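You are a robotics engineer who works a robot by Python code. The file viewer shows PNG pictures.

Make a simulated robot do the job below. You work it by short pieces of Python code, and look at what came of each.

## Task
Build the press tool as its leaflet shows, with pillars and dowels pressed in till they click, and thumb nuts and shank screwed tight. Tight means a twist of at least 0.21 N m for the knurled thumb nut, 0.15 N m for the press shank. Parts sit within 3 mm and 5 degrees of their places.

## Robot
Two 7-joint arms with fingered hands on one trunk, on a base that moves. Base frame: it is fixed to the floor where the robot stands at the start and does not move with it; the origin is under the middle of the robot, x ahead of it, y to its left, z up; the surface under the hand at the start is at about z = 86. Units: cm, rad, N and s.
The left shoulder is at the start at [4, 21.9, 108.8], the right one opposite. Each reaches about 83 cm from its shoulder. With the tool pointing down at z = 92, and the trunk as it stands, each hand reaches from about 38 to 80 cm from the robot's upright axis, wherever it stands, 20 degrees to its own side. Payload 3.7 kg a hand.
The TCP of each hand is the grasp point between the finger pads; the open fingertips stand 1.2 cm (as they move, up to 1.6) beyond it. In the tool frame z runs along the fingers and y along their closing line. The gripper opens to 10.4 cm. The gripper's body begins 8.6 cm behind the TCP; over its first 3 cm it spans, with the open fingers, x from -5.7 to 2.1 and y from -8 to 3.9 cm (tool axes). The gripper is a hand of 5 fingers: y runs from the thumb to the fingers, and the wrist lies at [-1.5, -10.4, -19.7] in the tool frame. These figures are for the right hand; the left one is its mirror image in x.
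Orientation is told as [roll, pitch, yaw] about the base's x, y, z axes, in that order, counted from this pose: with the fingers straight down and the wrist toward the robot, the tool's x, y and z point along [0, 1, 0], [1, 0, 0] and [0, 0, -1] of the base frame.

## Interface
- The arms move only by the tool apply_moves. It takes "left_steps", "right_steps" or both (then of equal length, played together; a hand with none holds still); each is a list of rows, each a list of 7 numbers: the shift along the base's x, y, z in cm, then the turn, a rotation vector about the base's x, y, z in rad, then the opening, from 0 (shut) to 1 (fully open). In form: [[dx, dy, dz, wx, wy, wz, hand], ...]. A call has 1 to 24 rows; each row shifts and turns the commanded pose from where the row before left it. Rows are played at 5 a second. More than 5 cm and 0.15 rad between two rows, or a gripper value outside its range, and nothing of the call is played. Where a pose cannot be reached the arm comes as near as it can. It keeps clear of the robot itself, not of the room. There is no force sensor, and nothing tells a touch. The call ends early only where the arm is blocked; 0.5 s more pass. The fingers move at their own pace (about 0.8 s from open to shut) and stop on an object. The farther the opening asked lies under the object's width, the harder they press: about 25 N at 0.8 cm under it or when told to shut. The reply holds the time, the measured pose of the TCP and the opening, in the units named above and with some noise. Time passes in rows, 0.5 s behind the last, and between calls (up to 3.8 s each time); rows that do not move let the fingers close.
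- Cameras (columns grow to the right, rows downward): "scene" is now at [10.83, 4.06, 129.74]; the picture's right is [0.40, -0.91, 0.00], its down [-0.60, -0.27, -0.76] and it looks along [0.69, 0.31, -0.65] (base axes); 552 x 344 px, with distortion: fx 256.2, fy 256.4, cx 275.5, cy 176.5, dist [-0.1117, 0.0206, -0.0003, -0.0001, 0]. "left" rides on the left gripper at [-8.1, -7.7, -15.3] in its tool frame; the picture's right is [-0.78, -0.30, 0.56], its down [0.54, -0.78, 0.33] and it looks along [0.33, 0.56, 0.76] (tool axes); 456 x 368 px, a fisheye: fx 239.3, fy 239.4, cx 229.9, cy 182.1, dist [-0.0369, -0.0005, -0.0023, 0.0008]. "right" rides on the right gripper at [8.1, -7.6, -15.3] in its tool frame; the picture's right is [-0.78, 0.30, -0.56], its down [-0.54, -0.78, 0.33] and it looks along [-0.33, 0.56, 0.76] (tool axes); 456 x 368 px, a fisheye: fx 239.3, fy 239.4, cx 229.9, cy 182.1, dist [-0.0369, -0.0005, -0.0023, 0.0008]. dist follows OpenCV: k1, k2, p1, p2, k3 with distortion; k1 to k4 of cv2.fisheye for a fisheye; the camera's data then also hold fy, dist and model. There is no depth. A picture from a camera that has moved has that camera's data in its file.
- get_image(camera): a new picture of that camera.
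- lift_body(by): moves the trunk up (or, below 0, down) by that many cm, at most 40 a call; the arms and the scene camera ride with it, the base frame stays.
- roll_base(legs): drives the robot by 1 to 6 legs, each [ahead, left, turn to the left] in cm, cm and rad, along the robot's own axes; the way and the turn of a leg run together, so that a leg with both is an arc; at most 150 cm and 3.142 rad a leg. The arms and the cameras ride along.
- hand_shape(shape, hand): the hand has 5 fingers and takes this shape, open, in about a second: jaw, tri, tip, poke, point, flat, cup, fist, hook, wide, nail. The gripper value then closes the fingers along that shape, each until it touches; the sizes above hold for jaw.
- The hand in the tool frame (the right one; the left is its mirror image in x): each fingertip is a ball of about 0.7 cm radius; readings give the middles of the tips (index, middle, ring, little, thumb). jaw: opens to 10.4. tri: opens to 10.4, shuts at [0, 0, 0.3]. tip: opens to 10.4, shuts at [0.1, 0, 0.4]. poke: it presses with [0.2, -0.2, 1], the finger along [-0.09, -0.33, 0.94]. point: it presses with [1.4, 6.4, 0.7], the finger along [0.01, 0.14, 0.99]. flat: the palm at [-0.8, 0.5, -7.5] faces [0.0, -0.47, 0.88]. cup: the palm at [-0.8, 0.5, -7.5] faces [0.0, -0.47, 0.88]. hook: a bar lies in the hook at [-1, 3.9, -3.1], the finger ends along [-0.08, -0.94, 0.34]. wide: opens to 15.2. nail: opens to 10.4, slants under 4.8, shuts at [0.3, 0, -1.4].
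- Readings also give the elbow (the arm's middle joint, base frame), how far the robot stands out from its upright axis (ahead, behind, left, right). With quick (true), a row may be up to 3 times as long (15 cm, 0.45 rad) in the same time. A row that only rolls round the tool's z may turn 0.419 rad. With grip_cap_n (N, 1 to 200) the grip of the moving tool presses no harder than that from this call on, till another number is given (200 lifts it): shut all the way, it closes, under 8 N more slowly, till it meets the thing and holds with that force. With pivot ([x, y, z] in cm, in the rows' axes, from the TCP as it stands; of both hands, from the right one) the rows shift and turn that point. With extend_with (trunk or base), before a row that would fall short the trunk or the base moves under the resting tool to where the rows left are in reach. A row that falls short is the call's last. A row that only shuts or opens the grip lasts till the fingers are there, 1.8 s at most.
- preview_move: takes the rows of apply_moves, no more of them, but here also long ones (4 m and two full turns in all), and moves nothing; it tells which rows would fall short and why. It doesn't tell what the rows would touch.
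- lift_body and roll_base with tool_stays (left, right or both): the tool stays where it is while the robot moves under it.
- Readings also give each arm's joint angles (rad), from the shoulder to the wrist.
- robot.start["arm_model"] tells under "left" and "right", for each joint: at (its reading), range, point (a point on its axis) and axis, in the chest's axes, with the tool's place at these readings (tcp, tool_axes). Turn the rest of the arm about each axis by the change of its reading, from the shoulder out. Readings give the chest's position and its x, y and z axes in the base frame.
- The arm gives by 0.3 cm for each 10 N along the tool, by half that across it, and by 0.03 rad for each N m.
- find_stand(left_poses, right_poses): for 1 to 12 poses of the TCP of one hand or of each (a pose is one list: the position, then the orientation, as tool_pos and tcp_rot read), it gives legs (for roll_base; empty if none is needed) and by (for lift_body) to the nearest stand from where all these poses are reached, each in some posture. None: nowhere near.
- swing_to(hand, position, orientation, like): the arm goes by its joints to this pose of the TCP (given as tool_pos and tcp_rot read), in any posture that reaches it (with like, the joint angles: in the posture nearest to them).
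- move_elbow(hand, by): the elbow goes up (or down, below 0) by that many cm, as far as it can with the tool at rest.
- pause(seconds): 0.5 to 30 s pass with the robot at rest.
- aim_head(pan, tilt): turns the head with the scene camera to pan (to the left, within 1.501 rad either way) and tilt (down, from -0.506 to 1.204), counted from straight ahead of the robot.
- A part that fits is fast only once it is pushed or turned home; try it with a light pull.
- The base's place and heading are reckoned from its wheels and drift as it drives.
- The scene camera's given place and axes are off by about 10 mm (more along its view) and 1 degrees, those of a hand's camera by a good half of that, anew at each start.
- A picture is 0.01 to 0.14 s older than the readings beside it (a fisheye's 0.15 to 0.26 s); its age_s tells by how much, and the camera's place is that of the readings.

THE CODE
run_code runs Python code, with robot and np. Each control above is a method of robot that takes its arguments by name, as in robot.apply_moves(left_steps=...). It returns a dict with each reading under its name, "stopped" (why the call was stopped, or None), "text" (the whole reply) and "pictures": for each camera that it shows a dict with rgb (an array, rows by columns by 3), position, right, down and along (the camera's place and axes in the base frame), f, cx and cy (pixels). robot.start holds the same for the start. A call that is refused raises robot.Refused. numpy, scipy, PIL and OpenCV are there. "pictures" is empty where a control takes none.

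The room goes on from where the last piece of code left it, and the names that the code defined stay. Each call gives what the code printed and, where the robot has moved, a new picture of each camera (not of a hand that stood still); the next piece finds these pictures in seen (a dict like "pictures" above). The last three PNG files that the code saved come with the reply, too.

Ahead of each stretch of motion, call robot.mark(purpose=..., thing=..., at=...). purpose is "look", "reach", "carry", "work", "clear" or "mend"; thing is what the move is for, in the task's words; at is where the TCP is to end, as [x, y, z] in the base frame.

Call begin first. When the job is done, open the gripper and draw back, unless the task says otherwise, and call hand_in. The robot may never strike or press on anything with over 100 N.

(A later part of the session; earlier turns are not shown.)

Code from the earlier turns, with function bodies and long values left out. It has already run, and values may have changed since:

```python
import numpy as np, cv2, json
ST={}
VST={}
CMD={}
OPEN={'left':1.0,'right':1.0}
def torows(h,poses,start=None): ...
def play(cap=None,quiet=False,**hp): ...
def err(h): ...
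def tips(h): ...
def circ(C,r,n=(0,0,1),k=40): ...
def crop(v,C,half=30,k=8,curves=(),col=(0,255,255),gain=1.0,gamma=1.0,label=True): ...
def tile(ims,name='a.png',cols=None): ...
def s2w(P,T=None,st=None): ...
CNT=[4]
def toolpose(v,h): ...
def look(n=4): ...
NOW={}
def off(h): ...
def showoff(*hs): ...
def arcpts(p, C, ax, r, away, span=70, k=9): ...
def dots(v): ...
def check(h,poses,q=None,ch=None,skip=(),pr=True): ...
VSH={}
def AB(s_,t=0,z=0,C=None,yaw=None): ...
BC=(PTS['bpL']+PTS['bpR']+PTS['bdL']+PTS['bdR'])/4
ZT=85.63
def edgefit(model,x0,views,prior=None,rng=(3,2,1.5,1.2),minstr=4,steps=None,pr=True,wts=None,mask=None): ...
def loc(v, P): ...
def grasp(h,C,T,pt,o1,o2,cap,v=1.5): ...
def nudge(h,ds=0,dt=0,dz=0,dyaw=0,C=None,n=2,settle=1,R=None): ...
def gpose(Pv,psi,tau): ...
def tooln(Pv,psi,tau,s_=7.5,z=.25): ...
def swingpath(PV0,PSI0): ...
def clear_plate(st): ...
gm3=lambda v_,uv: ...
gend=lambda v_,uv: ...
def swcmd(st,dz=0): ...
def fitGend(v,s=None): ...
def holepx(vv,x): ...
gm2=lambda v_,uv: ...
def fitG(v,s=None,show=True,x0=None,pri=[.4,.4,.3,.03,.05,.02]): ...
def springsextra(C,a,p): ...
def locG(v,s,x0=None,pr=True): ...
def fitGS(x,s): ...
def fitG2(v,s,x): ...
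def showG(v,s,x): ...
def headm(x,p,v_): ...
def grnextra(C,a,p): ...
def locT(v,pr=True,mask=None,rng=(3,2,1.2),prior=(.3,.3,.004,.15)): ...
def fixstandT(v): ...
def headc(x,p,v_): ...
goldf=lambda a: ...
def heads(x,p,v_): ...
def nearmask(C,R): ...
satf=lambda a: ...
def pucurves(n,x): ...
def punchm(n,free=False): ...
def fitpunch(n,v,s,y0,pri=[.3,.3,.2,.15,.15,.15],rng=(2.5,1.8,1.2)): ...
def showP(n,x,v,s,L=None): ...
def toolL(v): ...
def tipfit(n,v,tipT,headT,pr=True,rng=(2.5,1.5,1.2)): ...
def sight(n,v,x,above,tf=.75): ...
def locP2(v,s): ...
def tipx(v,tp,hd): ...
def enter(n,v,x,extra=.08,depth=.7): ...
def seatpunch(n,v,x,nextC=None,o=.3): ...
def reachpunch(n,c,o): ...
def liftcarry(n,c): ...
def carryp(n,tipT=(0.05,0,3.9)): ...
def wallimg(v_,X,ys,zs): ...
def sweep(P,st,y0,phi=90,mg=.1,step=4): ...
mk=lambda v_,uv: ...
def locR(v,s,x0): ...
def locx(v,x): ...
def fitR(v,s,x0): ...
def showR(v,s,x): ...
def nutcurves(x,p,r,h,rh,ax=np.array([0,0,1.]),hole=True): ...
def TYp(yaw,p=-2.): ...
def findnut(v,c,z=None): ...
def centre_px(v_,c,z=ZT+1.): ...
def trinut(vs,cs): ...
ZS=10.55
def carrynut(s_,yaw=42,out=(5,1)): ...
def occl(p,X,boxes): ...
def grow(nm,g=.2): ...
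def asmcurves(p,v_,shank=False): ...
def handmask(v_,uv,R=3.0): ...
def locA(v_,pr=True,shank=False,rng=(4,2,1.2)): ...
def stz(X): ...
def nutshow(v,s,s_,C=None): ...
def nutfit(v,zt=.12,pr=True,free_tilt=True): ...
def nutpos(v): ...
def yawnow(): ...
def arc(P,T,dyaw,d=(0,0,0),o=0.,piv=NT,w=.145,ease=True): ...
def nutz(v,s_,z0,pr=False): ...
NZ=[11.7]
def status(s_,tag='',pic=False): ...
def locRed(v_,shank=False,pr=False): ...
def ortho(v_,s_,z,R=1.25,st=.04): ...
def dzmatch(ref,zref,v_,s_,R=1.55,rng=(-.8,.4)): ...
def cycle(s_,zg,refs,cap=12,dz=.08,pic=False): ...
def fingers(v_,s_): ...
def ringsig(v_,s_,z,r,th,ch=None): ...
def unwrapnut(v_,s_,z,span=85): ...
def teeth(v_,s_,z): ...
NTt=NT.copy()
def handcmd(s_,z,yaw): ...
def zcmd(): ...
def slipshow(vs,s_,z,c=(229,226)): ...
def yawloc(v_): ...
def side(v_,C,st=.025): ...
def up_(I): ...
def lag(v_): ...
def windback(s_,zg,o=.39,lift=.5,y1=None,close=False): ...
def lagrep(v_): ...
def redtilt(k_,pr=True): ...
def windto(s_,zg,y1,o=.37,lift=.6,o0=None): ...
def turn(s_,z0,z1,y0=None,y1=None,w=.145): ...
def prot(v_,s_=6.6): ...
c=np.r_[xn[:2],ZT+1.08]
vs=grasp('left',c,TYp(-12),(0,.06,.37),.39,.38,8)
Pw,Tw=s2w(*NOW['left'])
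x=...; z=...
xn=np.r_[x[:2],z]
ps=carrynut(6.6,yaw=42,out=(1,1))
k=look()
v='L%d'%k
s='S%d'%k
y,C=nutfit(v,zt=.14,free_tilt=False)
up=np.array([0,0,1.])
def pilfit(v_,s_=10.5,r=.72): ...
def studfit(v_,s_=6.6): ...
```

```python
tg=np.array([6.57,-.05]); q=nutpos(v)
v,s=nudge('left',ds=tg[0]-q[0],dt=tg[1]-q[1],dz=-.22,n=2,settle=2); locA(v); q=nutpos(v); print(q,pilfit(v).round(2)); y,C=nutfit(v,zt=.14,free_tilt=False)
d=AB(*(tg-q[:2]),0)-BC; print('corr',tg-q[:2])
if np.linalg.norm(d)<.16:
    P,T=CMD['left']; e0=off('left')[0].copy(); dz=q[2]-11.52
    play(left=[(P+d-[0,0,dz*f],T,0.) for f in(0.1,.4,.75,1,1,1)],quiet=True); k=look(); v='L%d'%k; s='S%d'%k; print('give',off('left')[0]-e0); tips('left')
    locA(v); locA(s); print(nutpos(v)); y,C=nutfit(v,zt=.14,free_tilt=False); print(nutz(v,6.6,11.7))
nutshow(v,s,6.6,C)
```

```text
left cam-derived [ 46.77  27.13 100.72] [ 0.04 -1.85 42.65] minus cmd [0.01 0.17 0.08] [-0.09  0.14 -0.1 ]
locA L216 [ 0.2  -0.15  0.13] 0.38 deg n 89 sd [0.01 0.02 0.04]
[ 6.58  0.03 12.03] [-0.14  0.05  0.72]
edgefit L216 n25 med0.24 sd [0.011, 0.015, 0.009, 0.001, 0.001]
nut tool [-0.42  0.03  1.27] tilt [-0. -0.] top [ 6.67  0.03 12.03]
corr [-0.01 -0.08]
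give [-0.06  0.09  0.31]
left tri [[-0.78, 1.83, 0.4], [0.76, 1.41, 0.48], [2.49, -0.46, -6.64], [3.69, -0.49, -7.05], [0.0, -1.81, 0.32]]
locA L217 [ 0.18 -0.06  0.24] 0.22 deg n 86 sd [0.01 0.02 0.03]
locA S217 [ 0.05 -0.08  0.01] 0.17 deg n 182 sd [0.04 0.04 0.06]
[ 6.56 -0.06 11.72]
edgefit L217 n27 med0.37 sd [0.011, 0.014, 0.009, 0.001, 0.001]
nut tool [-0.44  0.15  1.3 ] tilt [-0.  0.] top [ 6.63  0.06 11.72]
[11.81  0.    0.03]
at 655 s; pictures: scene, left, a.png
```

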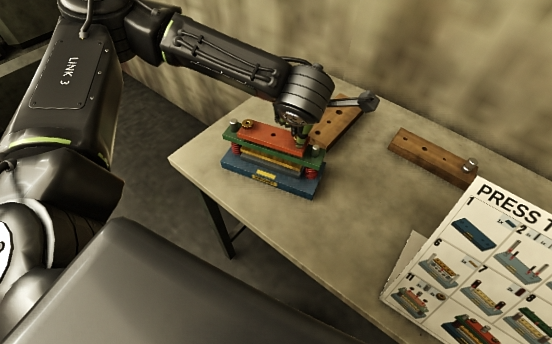

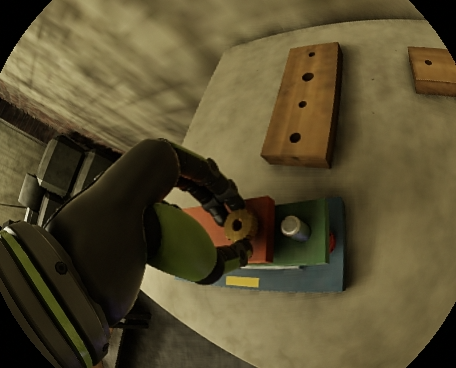

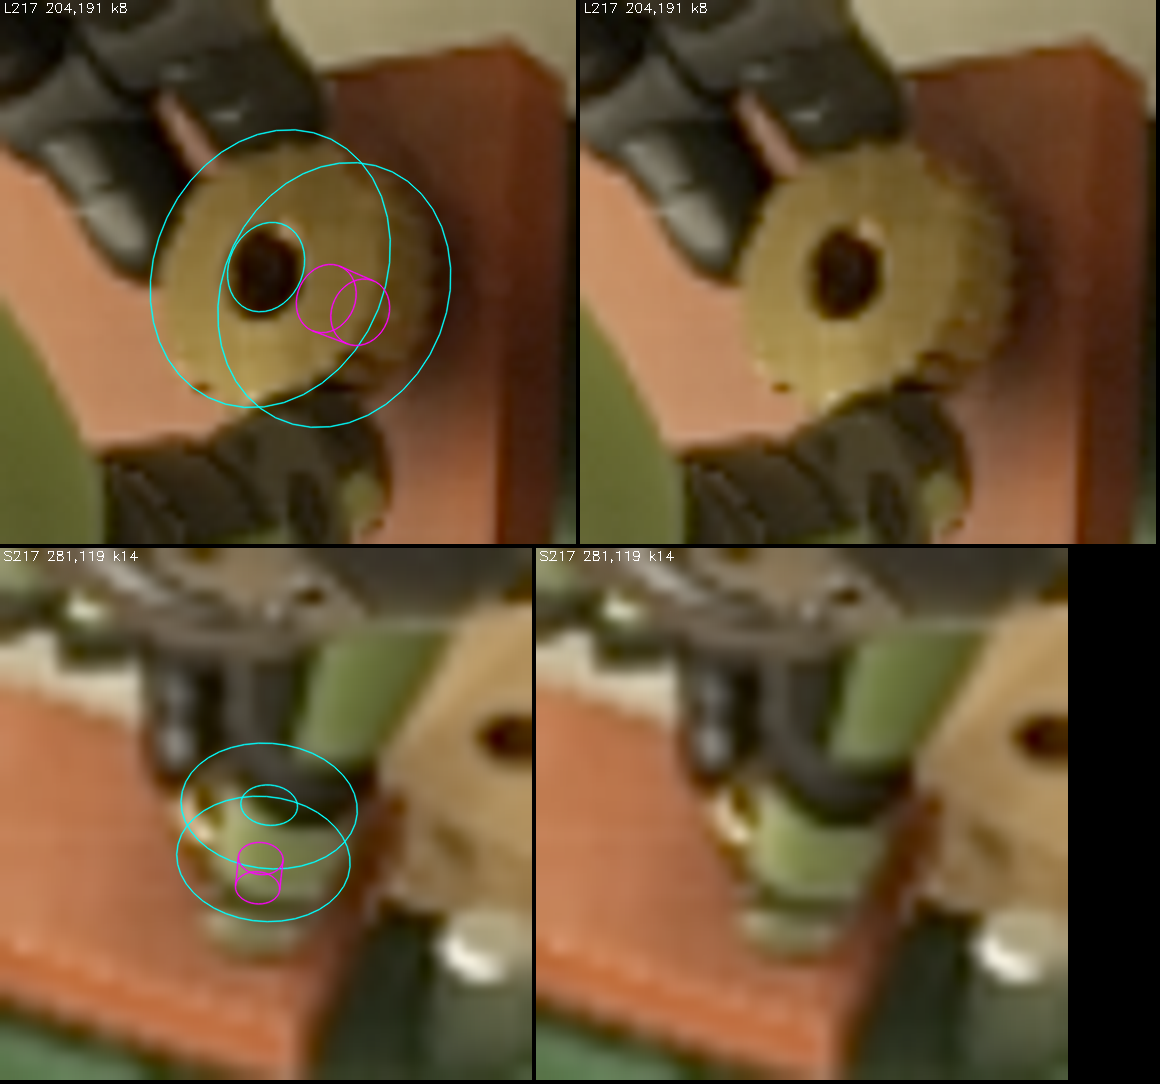

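```python
robot.mark(purpose='work',thing='knurled thumb nut',at=[float(a) for a in AB(6.6,0,11.3)])
NT=np.array([-.45,.08,.12]); NZ.append(11.75)
P,T=CMD['left']; ps=arc(P,T,-52,(0,0,-.06),piv=NT); play(left=ps+ps[-1:],quiet=True); v,s,q,z=status(6.6,'52',True); y,C=nutfit(v,zt=.12,free_tilt=False)
P,T=CMD['left']; ps=arc(P,T,-110,(0,0,-.06),piv=NT); Q=check('left',ps,skip=('studR',)); print(robot.preview_move(left_steps=torows('left',ps))['text'][:100])
```

```text
52 L218 t657 yaw -10.74 (cmd -10.1) hand [ 6.68  0.02 11.73] cmd [ 7.03  0.14 11.53] | nut top 11.63 | w 1.95 tips [[-0.79, 1.78, 0.38], [0.72, 1.35, 0.4], [0.0, -1.81, 0.32]]
edgefit L218 n26 med0.27 sd [0.009, 0.015, 0.008, 0.001, 0.001]
nut tool [-0.41  0.06  1.29] tilt [0. 0.] top [ 6.63  0.03 11.73]
left 15 rows; clear: leaf 24.9(cam,0), pilR 4.3(hand,14) | margin 0.40 j4 | end q [ 1.62  0.6  -1.72  1.25  2.32 -1.57 -1.73] phi 97 elb [ 26.  45. 122.] miss 0.0
every row is in reach
left fingertips at the last pose, as now bent (base frame): [[45.7, 25.4, 100.
at 657 s; pictures: scene, left, a.png
```

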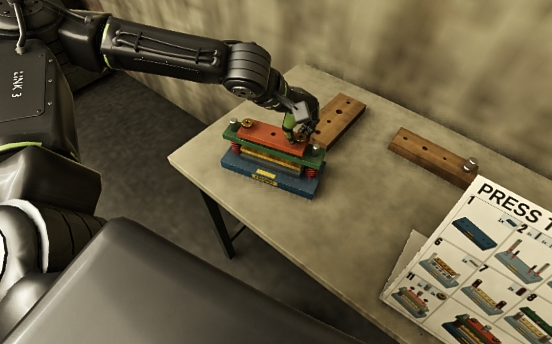

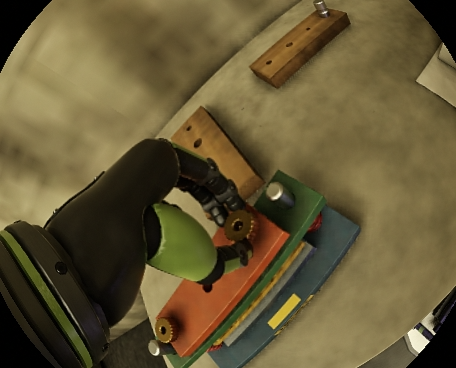

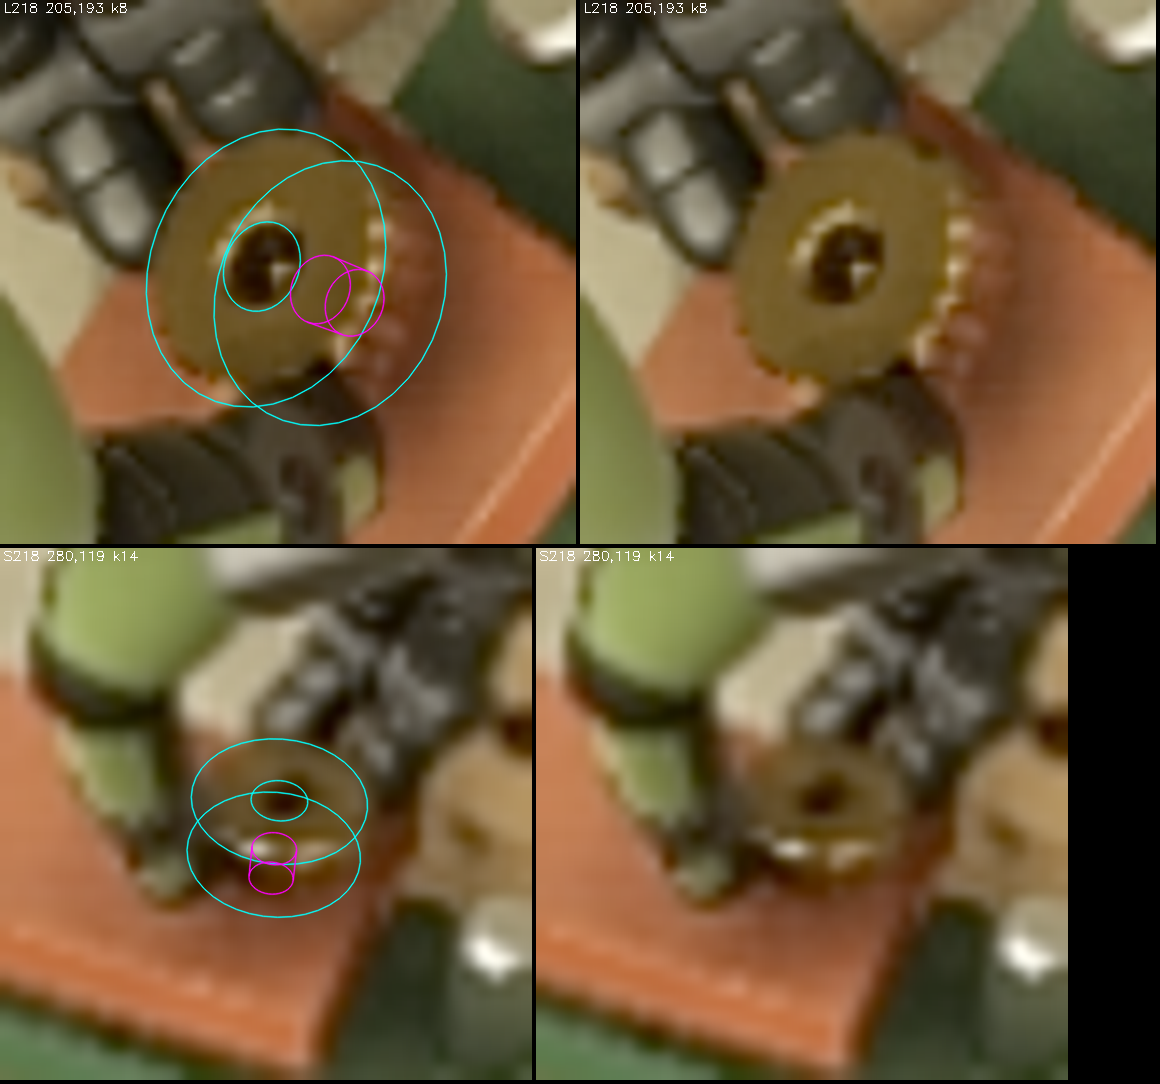

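```python
P,T=CMD['left']; ps=arc(P,T,-112,AB(-.12,0,-.06)-BC,piv=NT); play(left=ps+ps[-1:],quiet=True); v1,s1,q,z=status(6.6,'end'); locRed(v1)
P,T=CMD['left']; play(left=[(P+[0,0,z_],T,0.) for z_ in(.25,.5,.75,.75,.75)],quiet=True); v,s,q,z=status(6.6,'pull',True); locRed(v); print(dzmatch(v1,11.7,v,6.6,rng=(-.6,.8)))
tile([crop(v_,(238,228),(36,34),8,gamma=.6) for v_ in(v1,v)],'b.png')
```

```text
end L219 t661 yaw -122.54 (cmd -122.1) hand [ 6.55 -0.11 11.79] cmd [ 6.91  0.15 11.47] | nut top 11.58 | w 1.97 tips [[-0.76, 1.75, 0.29], [0.87, 1.32, 0.41], [-0.01, -1.88, 0.26]]
pull L220 t662 yaw -122.22 (cmd -122.1) hand [ 6.6  -0.04 12.71] cmd [ 6.91  0.15 12.22] | nut top 11.61 | w 1.54 tips [[-0.81, 1.29, 0.36], [0.92, 1.19, 0.35], [-0.12, -1.23, 0.07]]
(np.float64(11.7), np.float64(0.31))
at 662 s; pictures: scene, left, a.png, b.png
```

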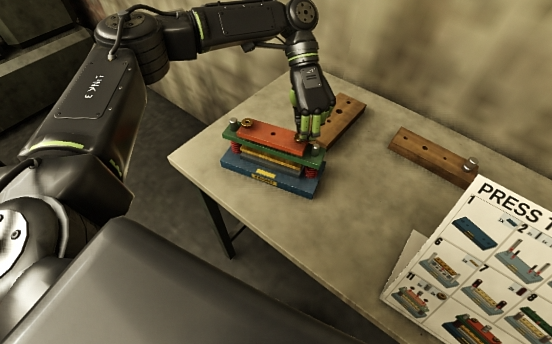

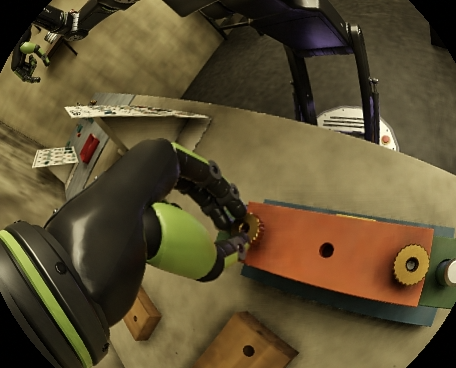

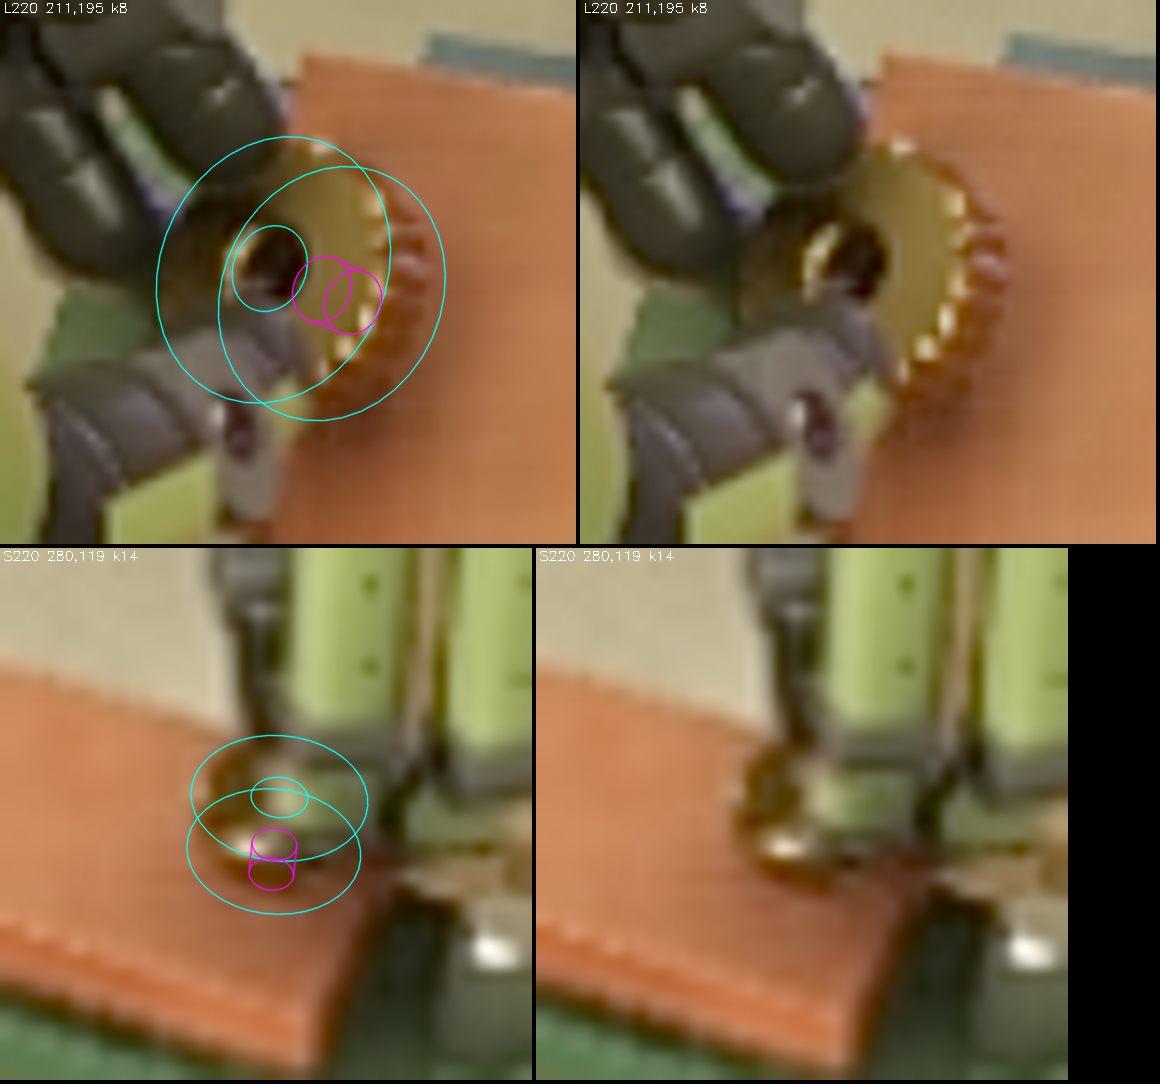

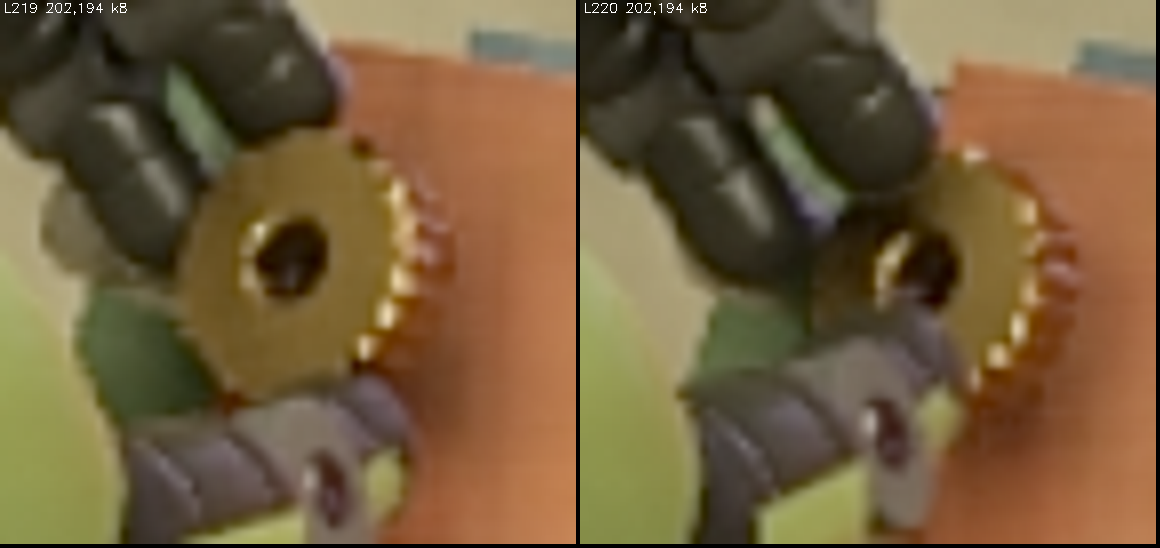

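```python
NT=NTt.copy(); COFF=AB(.26,.2,-.3)-BC; YA,YB=45.,-122.; SR=6.58
def cyc2(s_,zg,cap=12,refs=None,pic=False,dz=.04):
    global COFF
    play(left=windto(s_,zg,YA,lift=.65),quiet=True); va,s,q,z=status(s_,'open'); d=np.array([s_,0,zg])-q; locRed(va)
    if refs: print('   height',dzmatch(refs[0],refs[1],va,s_))
    COFF=COFF+(AB(*(d*[.5,.5,.8]))-BC); P,T=handcmd(s_,zg,YA)
    play(left=([(P,T,.36)] if abs(d[2])>.12 else [])+[(P,T,0.)],cap=cap,quiet=True)
    p2=turn(s_,zg,zg-dz); play(left=p2+p2[-1:],quiet=True); vb,s,q,z=status(s_,'end',pic); print('  ',lagrep(vb)); locRed(vb)
    if refs: print('   height',dzmatch(refs[2],refs[3],vb,s_))
    return va,vb
va,vb=cyc2(SR,11.36); REFR=(va,11.69,vb,11.63)
va,vb=cyc2(SR,11.32,refs=REFR); va,vb=cyc2(SR,11.28,refs=REFR,pic=True)
```

```text
open L221 t668 yaw 44.77 (cmd 45.0) hand [ 6.58 -0.05 11.35] cmd [ 6.84  0.2  11.06] | nut top 11.81 | w 3.79 tips [[-0.83, 2.58, 0.39], [0.88, 2.63, 0.42], [0.01, -2.76, 0.32]]
end L222 t674 yaw -122.19 (cmd -122.0) hand [ 6.58 -0.   11.4 ] cmd [ 6.84  0.23 11.03] | nut top 11.59 | w 1.90 tips [[-0.91, 1.71, 0.37], [0.92, 1.6, 0.44], [-0.02, -1.78, 0.3]]
   lag cam 0.06 reading 0.01 loc -0.22
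open L223 t680 yaw 45.00 (cmd 45.0) hand [ 6.61 -0.06 11.3 ] cmd [ 6.84  0.23 11.03] | nut top 11.72 | w 3.82 tips [[-0.84, 2.63, 0.39], [0.8, 2.72, 0.39], [0.03, -2.85, 0.33]]
   height (np.float64(11.65), np.float64(0.63))
end L224 t686 yaw -120.74 (cmd -122.0) hand [ 6.58 -0.11 11.31] cmd [ 6.82  0.26 11.01] | nut top 11.75 | w 2.01 tips [[-0.93, 1.59, 0.33], [0.86, 1.64, 0.42], [0.06, -1.88, 0.37]]
   lag cam 0.15 reading 0.25 loc 1.62
   height (np.float64(11.55), np.float64(0.41))
open L225 t692 yaw 44.62 (cmd 45.0) hand [ 6.56  0.03 11.35] cmd [ 6.82  0.26 11.01] | nut top 11.56 | w 3.91 tips [[-0.85, 2.7, 0.38], [0.91, 2.62, 0.37], [0.06, -2.67, 0.29]]
   height (np.float64(11.61), np.float64(0.58))
end L226 t698 yaw -121.81 (cmd -122.0) hand [ 6.56 -0.01 11.3 ] cmd [ 6.83  0.24 10.91] | nut top 11.44 | w 1.81 tips [[-0.87, 1.58, 0.44], [0.93, 1.6, 0.35], [-0.08, -1.8, 0.33]]
   lag cam 0.18 reading 0.00 loc 0.17
   height (np.float64(11.53), np.float64(0.44))
at 698 s; pictures: scene, left, a.png
```

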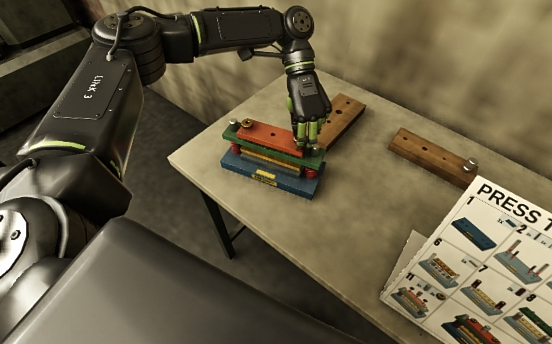

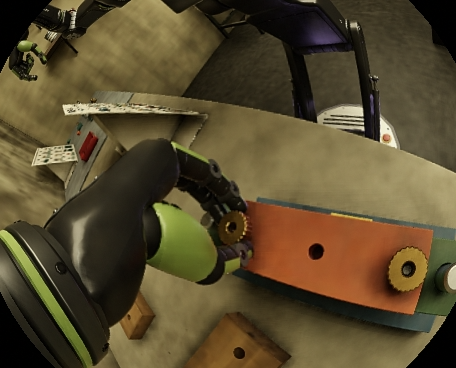

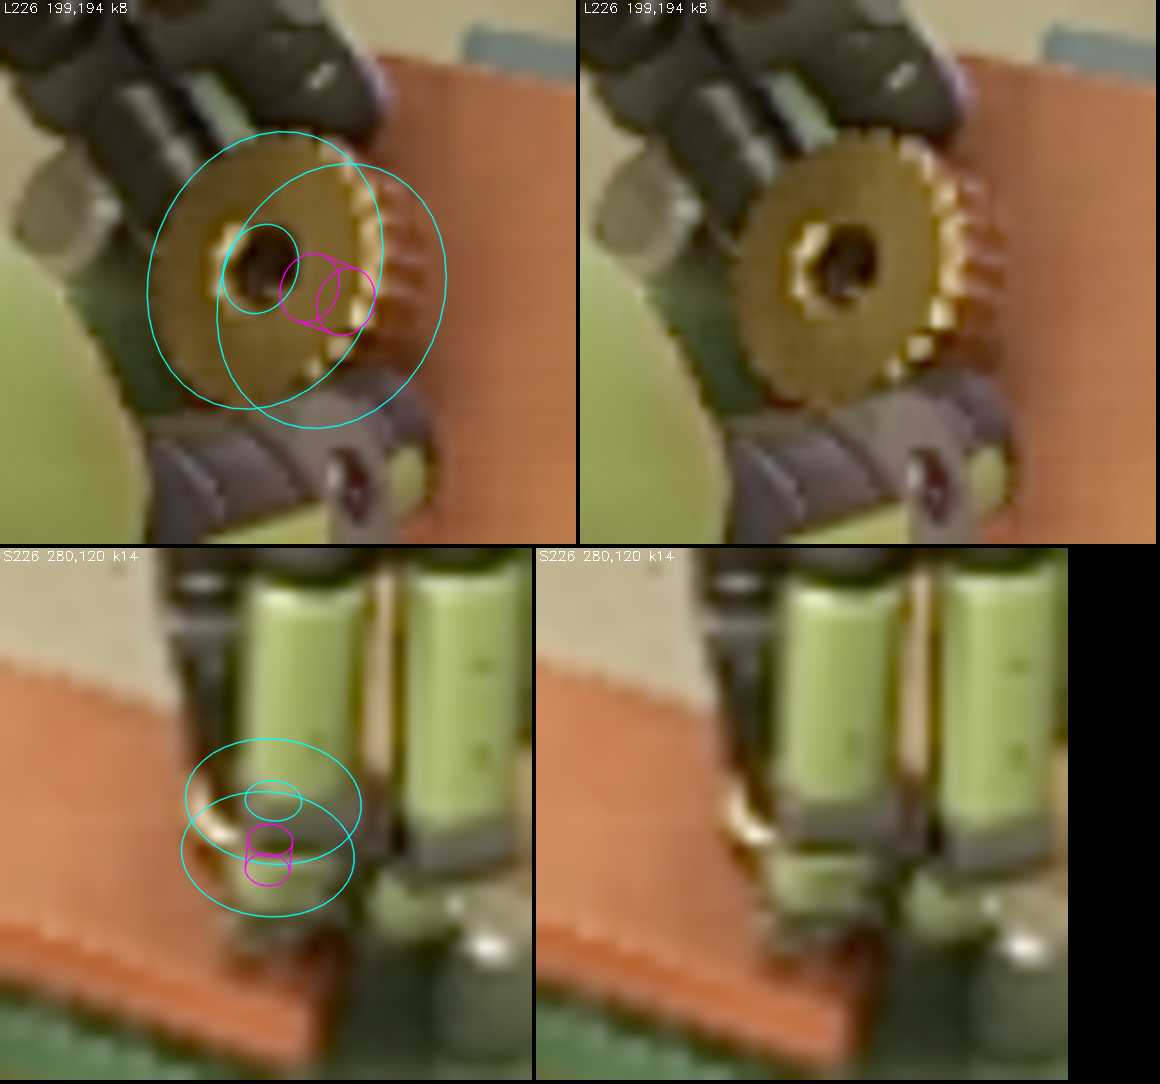

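```python
for zg in(11.27,11.26,11.25,11.24):
    va,vb=cyc2(SR,zg,refs=REFR,dz=.0,pic=(zg==11.24))
```

```text
open L227 t704 yaw 44.74 (cmd 45.0) hand [ 6.62 -0.   11.38] cmd [ 6.83  0.24 10.94] | nut top 11.52 | w 3.93 tips [[-0.95, 2.62, 0.45], [0.94, 2.57, 0.4], [-0.03, -2.75, 0.33]]
   height (np.float64(11.55), np.float64(0.59))
end L228 t711 yaw -122.33 (cmd -122.0) hand [ 6.53 -0.02 11.26] cmd [ 6.81  0.24 10.85] | nut top 11.41 | w 2.01 tips [[-0.86, 1.75, 0.43], [0.87, 1.69, 0.31], [0.02, -1.84, 0.3]]
   lag cam -0.00 reading -0.06 loc -0.32
   height (np.float64(11.49), np.float64(0.43))
open L229 t716 yaw 44.80 (cmd 45.0) hand [ 6.69  0.   11.26] cmd [ 6.81  0.24 10.84] | nut top 11.43 | w 3.87 tips [[-0.89, 2.59, 0.4], [0.94, 2.6, 0.34], [-0.02, -2.7, 0.33]]
   height (np.float64(11.49), np.float64(0.61))
end L230 t723 yaw -121.11 (cmd -122.0) hand [ 6.49 -0.06 11.22] cmd [ 6.76  0.24 10.85] | nut top 11.28 | w 1.84 tips [[-0.99, 1.61, 0.47], [0.91, 1.75, 0.35], [0.01, -1.81, 0.25]]
   lag cam 0.01 reading -0.11 loc 0.93
   height (np.float64(11.35), np.float64(0.4))
open L231 t729 yaw 44.56 (cmd 45.0) hand [ 6.54 -0.   10.97] cmd [ 6.76  0.24 10.84] | nut top 11.24 | w 3.88 tips [[-0.88, 2.58, 0.48], [0.9, 2.76, 0.42], [0.04, -2.83, 0.4]]
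   height (np.float64(11.41), np.float64(0.61))
end L232 t736 yaw -121.11 (cmd -122.0) hand [ 6.61 -0.21 11.36] cmd [ 6.78  0.24 11.06] | nut top 11.24 | w 2.02 tips [[-1.03, 1.32, 0.37], [0.86, 1.43, 0.44], [0.0, -2.02, 0.17]]
   lag cam -0.15 reading -0.11 loc 0.86
   height (np.float64(11.33), np.float64(0.42))
open L233 t741 yaw 43.76 (cmd 45.0) hand [ 6.6   0.02 11.39] cmd [ 6.78  0.24 11.05] | nut top 11.51 | w 3.85 tips [[-0.9, 2.75, 0.42], [0.81, 2.69, 0.28], [-0.01, -2.8, 0.26]]
   height (np.float64(11.35), np.float64(0.54))
end L234 t748 yaw -120.85 (cmd -122.0) hand [ 6.58  0.02 11.25] cmd [ 6.77  0.23 10.93] | nut top 11.25 | w 2.09 tips [[-0.95, 1.7, 0.39], [0.82, 1.67, 0.27], [0.02, -1.8, 0.3]]
   lag cam 0.17 reading 0.12 loc 1.14
   height (np.float64(11.33), np.float64(0.44))
at 747 s; pictures: scene, a.png
```

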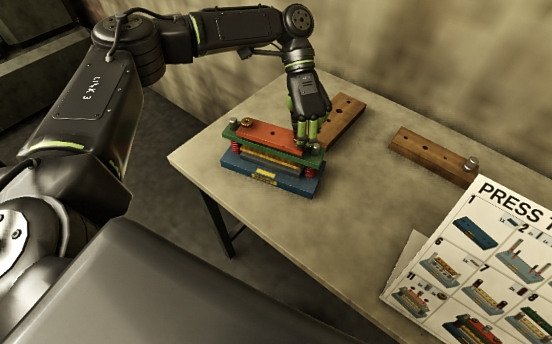

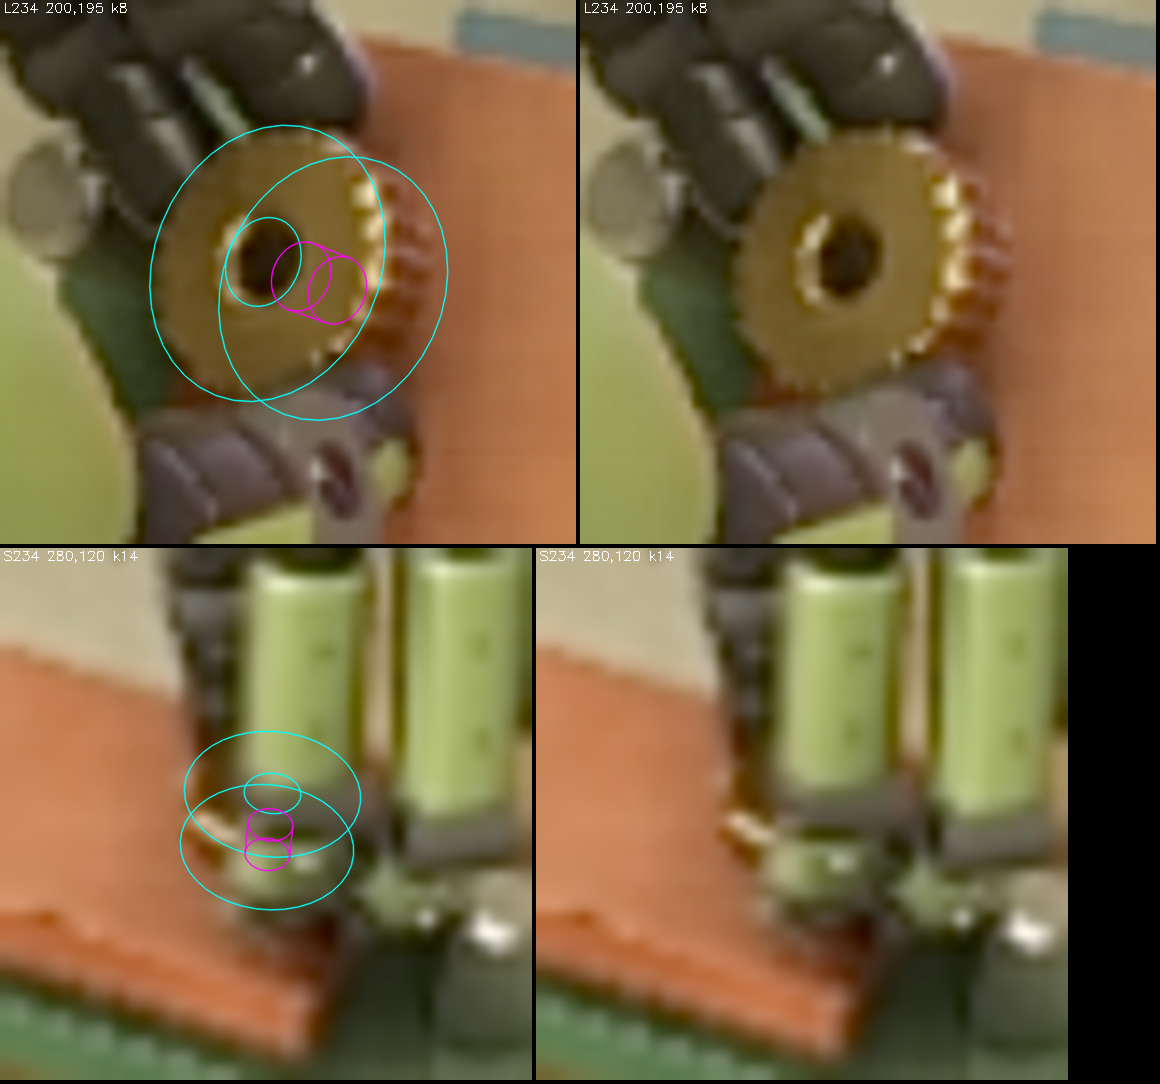

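```python
_hm=handmask
def handmask(v_,uv,R=3.0):
    ok=_hm(v_,uv,R)
    for s_ in(-6.6,6.6): ok&=nearmask(AB(s_,0,10.9),1.9)(v_,uv)
    for s_ in(-10.5,10.5): ok&=nearmask(AB(s_,0,9.9),1.3)(v_,uv)
    if v_[0]=='L':
        P,T=toolpose(v_,'left'); P=loc(v_,P) if v_ in VSH else P
        for t,r in(([0,3.2,-1.5],2.2),([0,4,-4],2.2),([0,-3.5,-1.5],1.8)): ok&=nearmask(P+T@np.array(t),r)(v_,uv)
    return ok
for v_ in('L227','L229','L231','L233','L228','L230','L232','L234'):
    x=locA(v_,pr=False); P,T=toolpose(v_,'left'); print(v_,stz(loc(v_,P+T@NT)).round(2),'raw',stz(P+T@NT).round(2),'%.2f'%np.degrees(x[2]),'reading z %.2f'%(VST[v_]['left_tool_pos'][2]-BC[2]-.12))
ZG=11.2
play(left=windto(SR,ZG,YA,lift=.65),quiet=True); va,s,q,z=status(SR,'open',True); P,T=toolpose(va,'left'); print('raw',stz(P+T@NT).round(2),'reading z %.2f'%(ST['left_tool_pos'][2]-BC[2]-.12)); locRed(va); print(dzmatch(REFR[0],REFR[1],va,SR)); print(lagrep(va))
```

```text
L227 [ 6.64 -0.02 11.46] raw [ 6.65  0.12 11.32] 0.05 reading z 11.53
L229 [ 6.71 -0.03 11.38] raw [ 6.82  0.12 11.3 ] 0.27 reading z 11.48
L231 [ 6.58 -0.02 11.14] raw [ 6.62  0.12 11.24] 0.02 reading z 11.56
L233 [ 6.61 -0.02 11.43] raw [ 6.63  0.16 11.4 ] 0.97 reading z 11.59
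L228 [ 6.53 -0.02 11.26] raw [ 6.79  0.23 11.26] 0.34 reading z 11.45
L230 [ 6.49 -0.07 11.24] raw [ 6.7   0.22 11.28] -0.56 reading z 11.49
L232 [ 6.62 -0.23 11.34] raw [ 6.63  0.02 11.38] -0.94 reading z 11.60
L234 [ 6.57  0.02 11.25] raw [ 6.82  0.23 11.32] -0.98 reading z 11.51
open L235 t753 yaw 45.10 (cmd 45.0) hand [ 6.56 -0.   11.29] cmd [ 6.77  0.23 10.89] | nut top 11.26 | w 3.97 tips [[-0.85, 2.57, 0.44], [0.86, 2.69, 0.37], [0.07, -2.7, 0.36]]
raw [ 6.62  0.27 11.35] reading z 11.43
(np.float64(11.25), np.float64(0.56))
lag cam 0.18 reading 0.14 loc 0.13
at 753 s; pictures: scene, left, a.png
```

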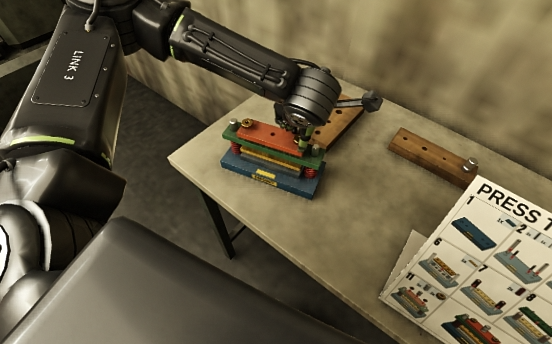

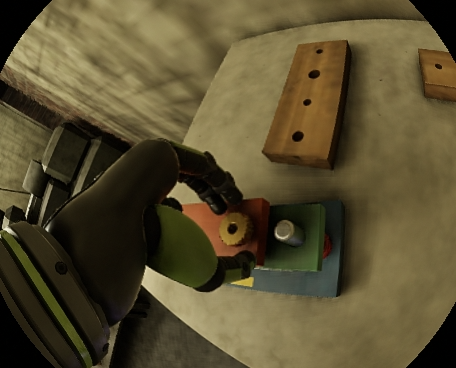

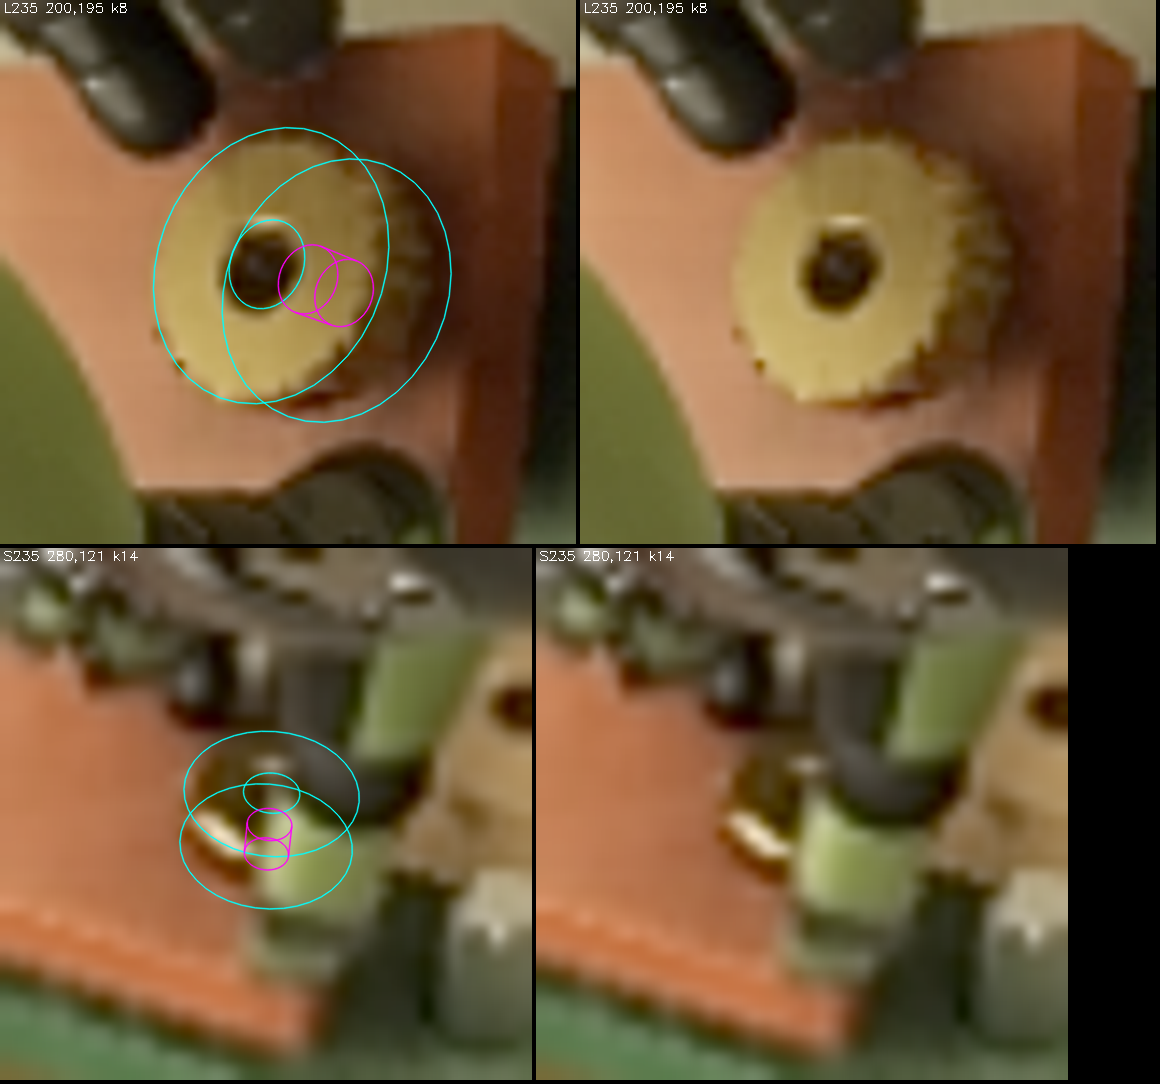

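```python
COFF=COFF+[0,0,-.12]
def tighten(s_,zg,y0,steps,thr=.55,cap=200,close=True):
    vs=[]
    if close:
        P,T=handcmd(s_,zg,y0); play(left=[(P,T,OPEN['left']-.01)]+[(P,T,0.)]*5,cap=cap,quiet=True); v,s,q,z=status(s_,'grip'); print('  ',lagrep(v)); vs.append(v)
    for d_ in steps:
        p2=turn(s_,zg,zg,y0,y0-d_,w=.12); y0-=d_; play(left=p2+p2[-1:],quiet=True); v,s,q,z=status(s_,'%g'%y0); print('  ',lagrep(v)); vs.append(v)
        if (lag(v)+np.degrees(err('left')[1][2]))/2>thr or q[2]>zg+.45 or np.hypot(q[0]-s_,q[1])>.4: break
    tile([crop(v_,(234,228),(30,32),7,gamma=.6) for v_ in vs[-8:]],'b.png',cols=4); return vs,y0
vs,y0=tighten(SR,ZG,YA,[40,30,30,30,30])
```

```text
grip L236 t755 yaw 44.97 (cmd 45.0) hand [ 6.51 -0.22 11.03] cmd [ 6.77  0.23 10.77] | nut top 11.28 | w 2.37 tips [[-0.9, 1.91, 0.3], [1.09, 1.71, 0.21], [0.03, -1.52, 0.13]]
   lag cam 0.01 reading 0.03 loc -0.03
5 L237 t756 yaw 6.06 (cmd 5.0) hand [ 6.39 -0.14 11.05] cmd [ 6.77  0.23 10.77] | nut top 11.25 | w 2.38 tips [[-0.9, 1.91, 0.3], [1.09, 1.71, 0.21], [-0.16, -1.52, 0.09]]
   lag cam 0.09 reading 0.09 loc 1.06
-25 L238 t758 yaw -24.34 (cmd -25.0) hand [ 6.24 -0.   11.1 ] cmd [ 6.77  0.23 10.77] | nut top 11.26 | w 2.38 tips [[-0.76, 1.91, 0.39], [1.09, 1.71, 0.21], [-0.16, -1.52, 0.09]]
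   lag cam -0.05 reading 0.00 loc 0.67
-55 L239 t759 yaw -53.39 (cmd -55.0) hand [ 6.37  0.15 11.06] cmd [ 6.77  0.23 10.77] | nut top 11.25 | w 2.35 tips [[-0.76, 1.91, 0.39], [1.09, 1.71, 0.21], [-0.16, -1.52, 0.09]]
   lag cam 0.11 reading 0.17 loc 1.62
-85 L240 t761 yaw -84.54 (cmd -85.0) hand [ 6.42  0.29 11.19] cmd [ 6.77  0.23 10.77] | nut top 11.31 | w 2.28 tips [[-0.88, 2.0, 0.28], [0.85, 1.65, 0.22], [-0.16, -1.52, 0.09]]
   lag cam 0.32 reading 0.36 loc 0.46
-115 L241 t762 yaw -114.18 (cmd -115.0) hand [ 6.49  0.1  11.56] cmd [ 6.77  0.23 10.77] | nut top 10.62 | w 2.28 tips [[-0.74, 1.92, 0.29], [0.85, 1.65, 0.22], [-0.23, -1.59, 0.2]]
   lag cam 0.45 reading 0.47 loc 1.03
at 763 s; pictures: scene, left, b.png
```

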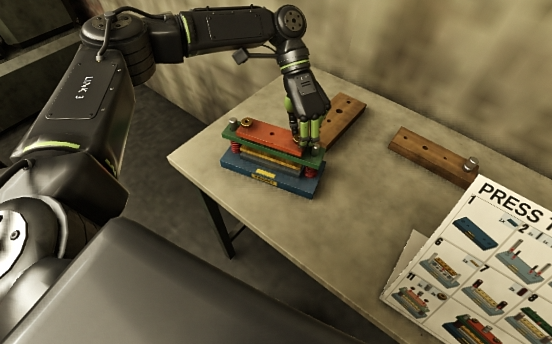

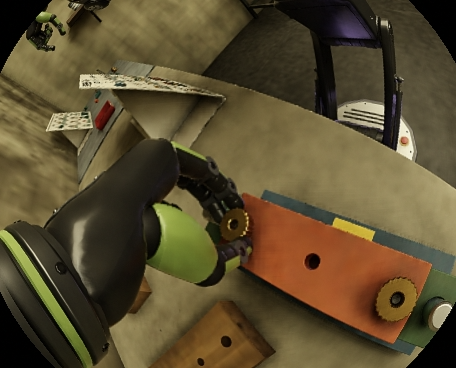

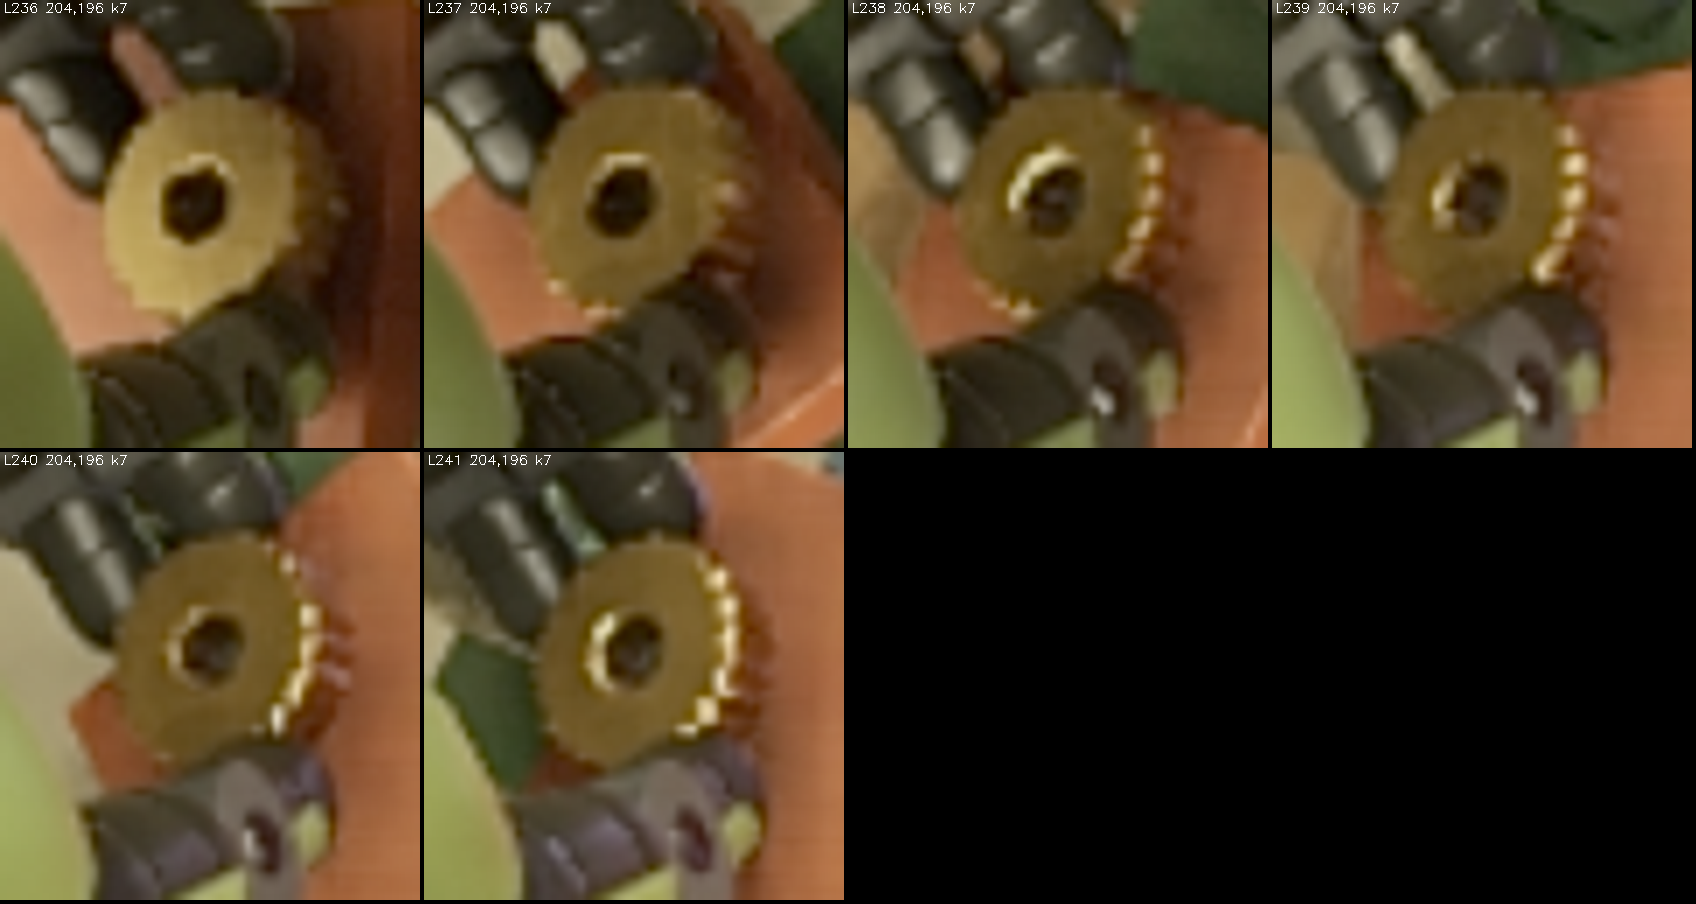

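```python
vs,y0=tighten(SR,ZG,y0,[7.5],close=False); v=vs[-1]
for v_ in('L236','L239','L240','L241',v): P,T=toolpose(v_,'left'); print(v_,'raw',stz(P+T@NT).round(2),'reading z %.2f'%(VST[v_]['left_tool_pos'][2]-BC[2]-.12),'chest',VST[v_]['chest position'])
tile([crop(v_,(236,226),(26,28),11,gamma=.6) for v_ in('L240','L241',v)],'b.png')
redtilt(CNT[0]); redtilt(235)
```

```text
-122.5 L242 t764 yaw -121.86 (cmd -122.5) hand [ 6.73  0.25 10.78] cmd [ 6.77  0.23 10.77] | nut top 11.06 | w 2.34 tips [[-0.74, 1.92, 0.29], [0.85, 1.65, 0.22], [-0.28, -1.61, 0.21]]
   lag cam 0.01 reading -0.06 loc 1.09
L236 raw [ 6.49 -0.04 11.17] reading z 11.31 chest [5.96, -0.08, 121.27]
L239 raw [ 6.4   0.28 11.23] reading z 11.32 chest [6.08, 0.09, 121.0]
L240 raw [ 6.45  0.36 11.2 ] reading z 11.32 chest [6.17, -0.01, 120.99]
L241 raw [ 6.65  0.33 11.08] reading z 11.38 chest [6.32, 0.02, 121.02]
L242 raw [ 6.66  0.46 11.14] reading z 11.39 chest [6.31, 0.02, 121.02]
242 scene z 9.89 tilt 0.02 | both z 10.02 tilt -0.43 s -0.00 t -0.12
235 scene z 9.97 tilt -0.77 | both z 9.96 tilt -1.05 s -0.01 t 0.03
at 763 s; pictures: scene, left, b.png
```

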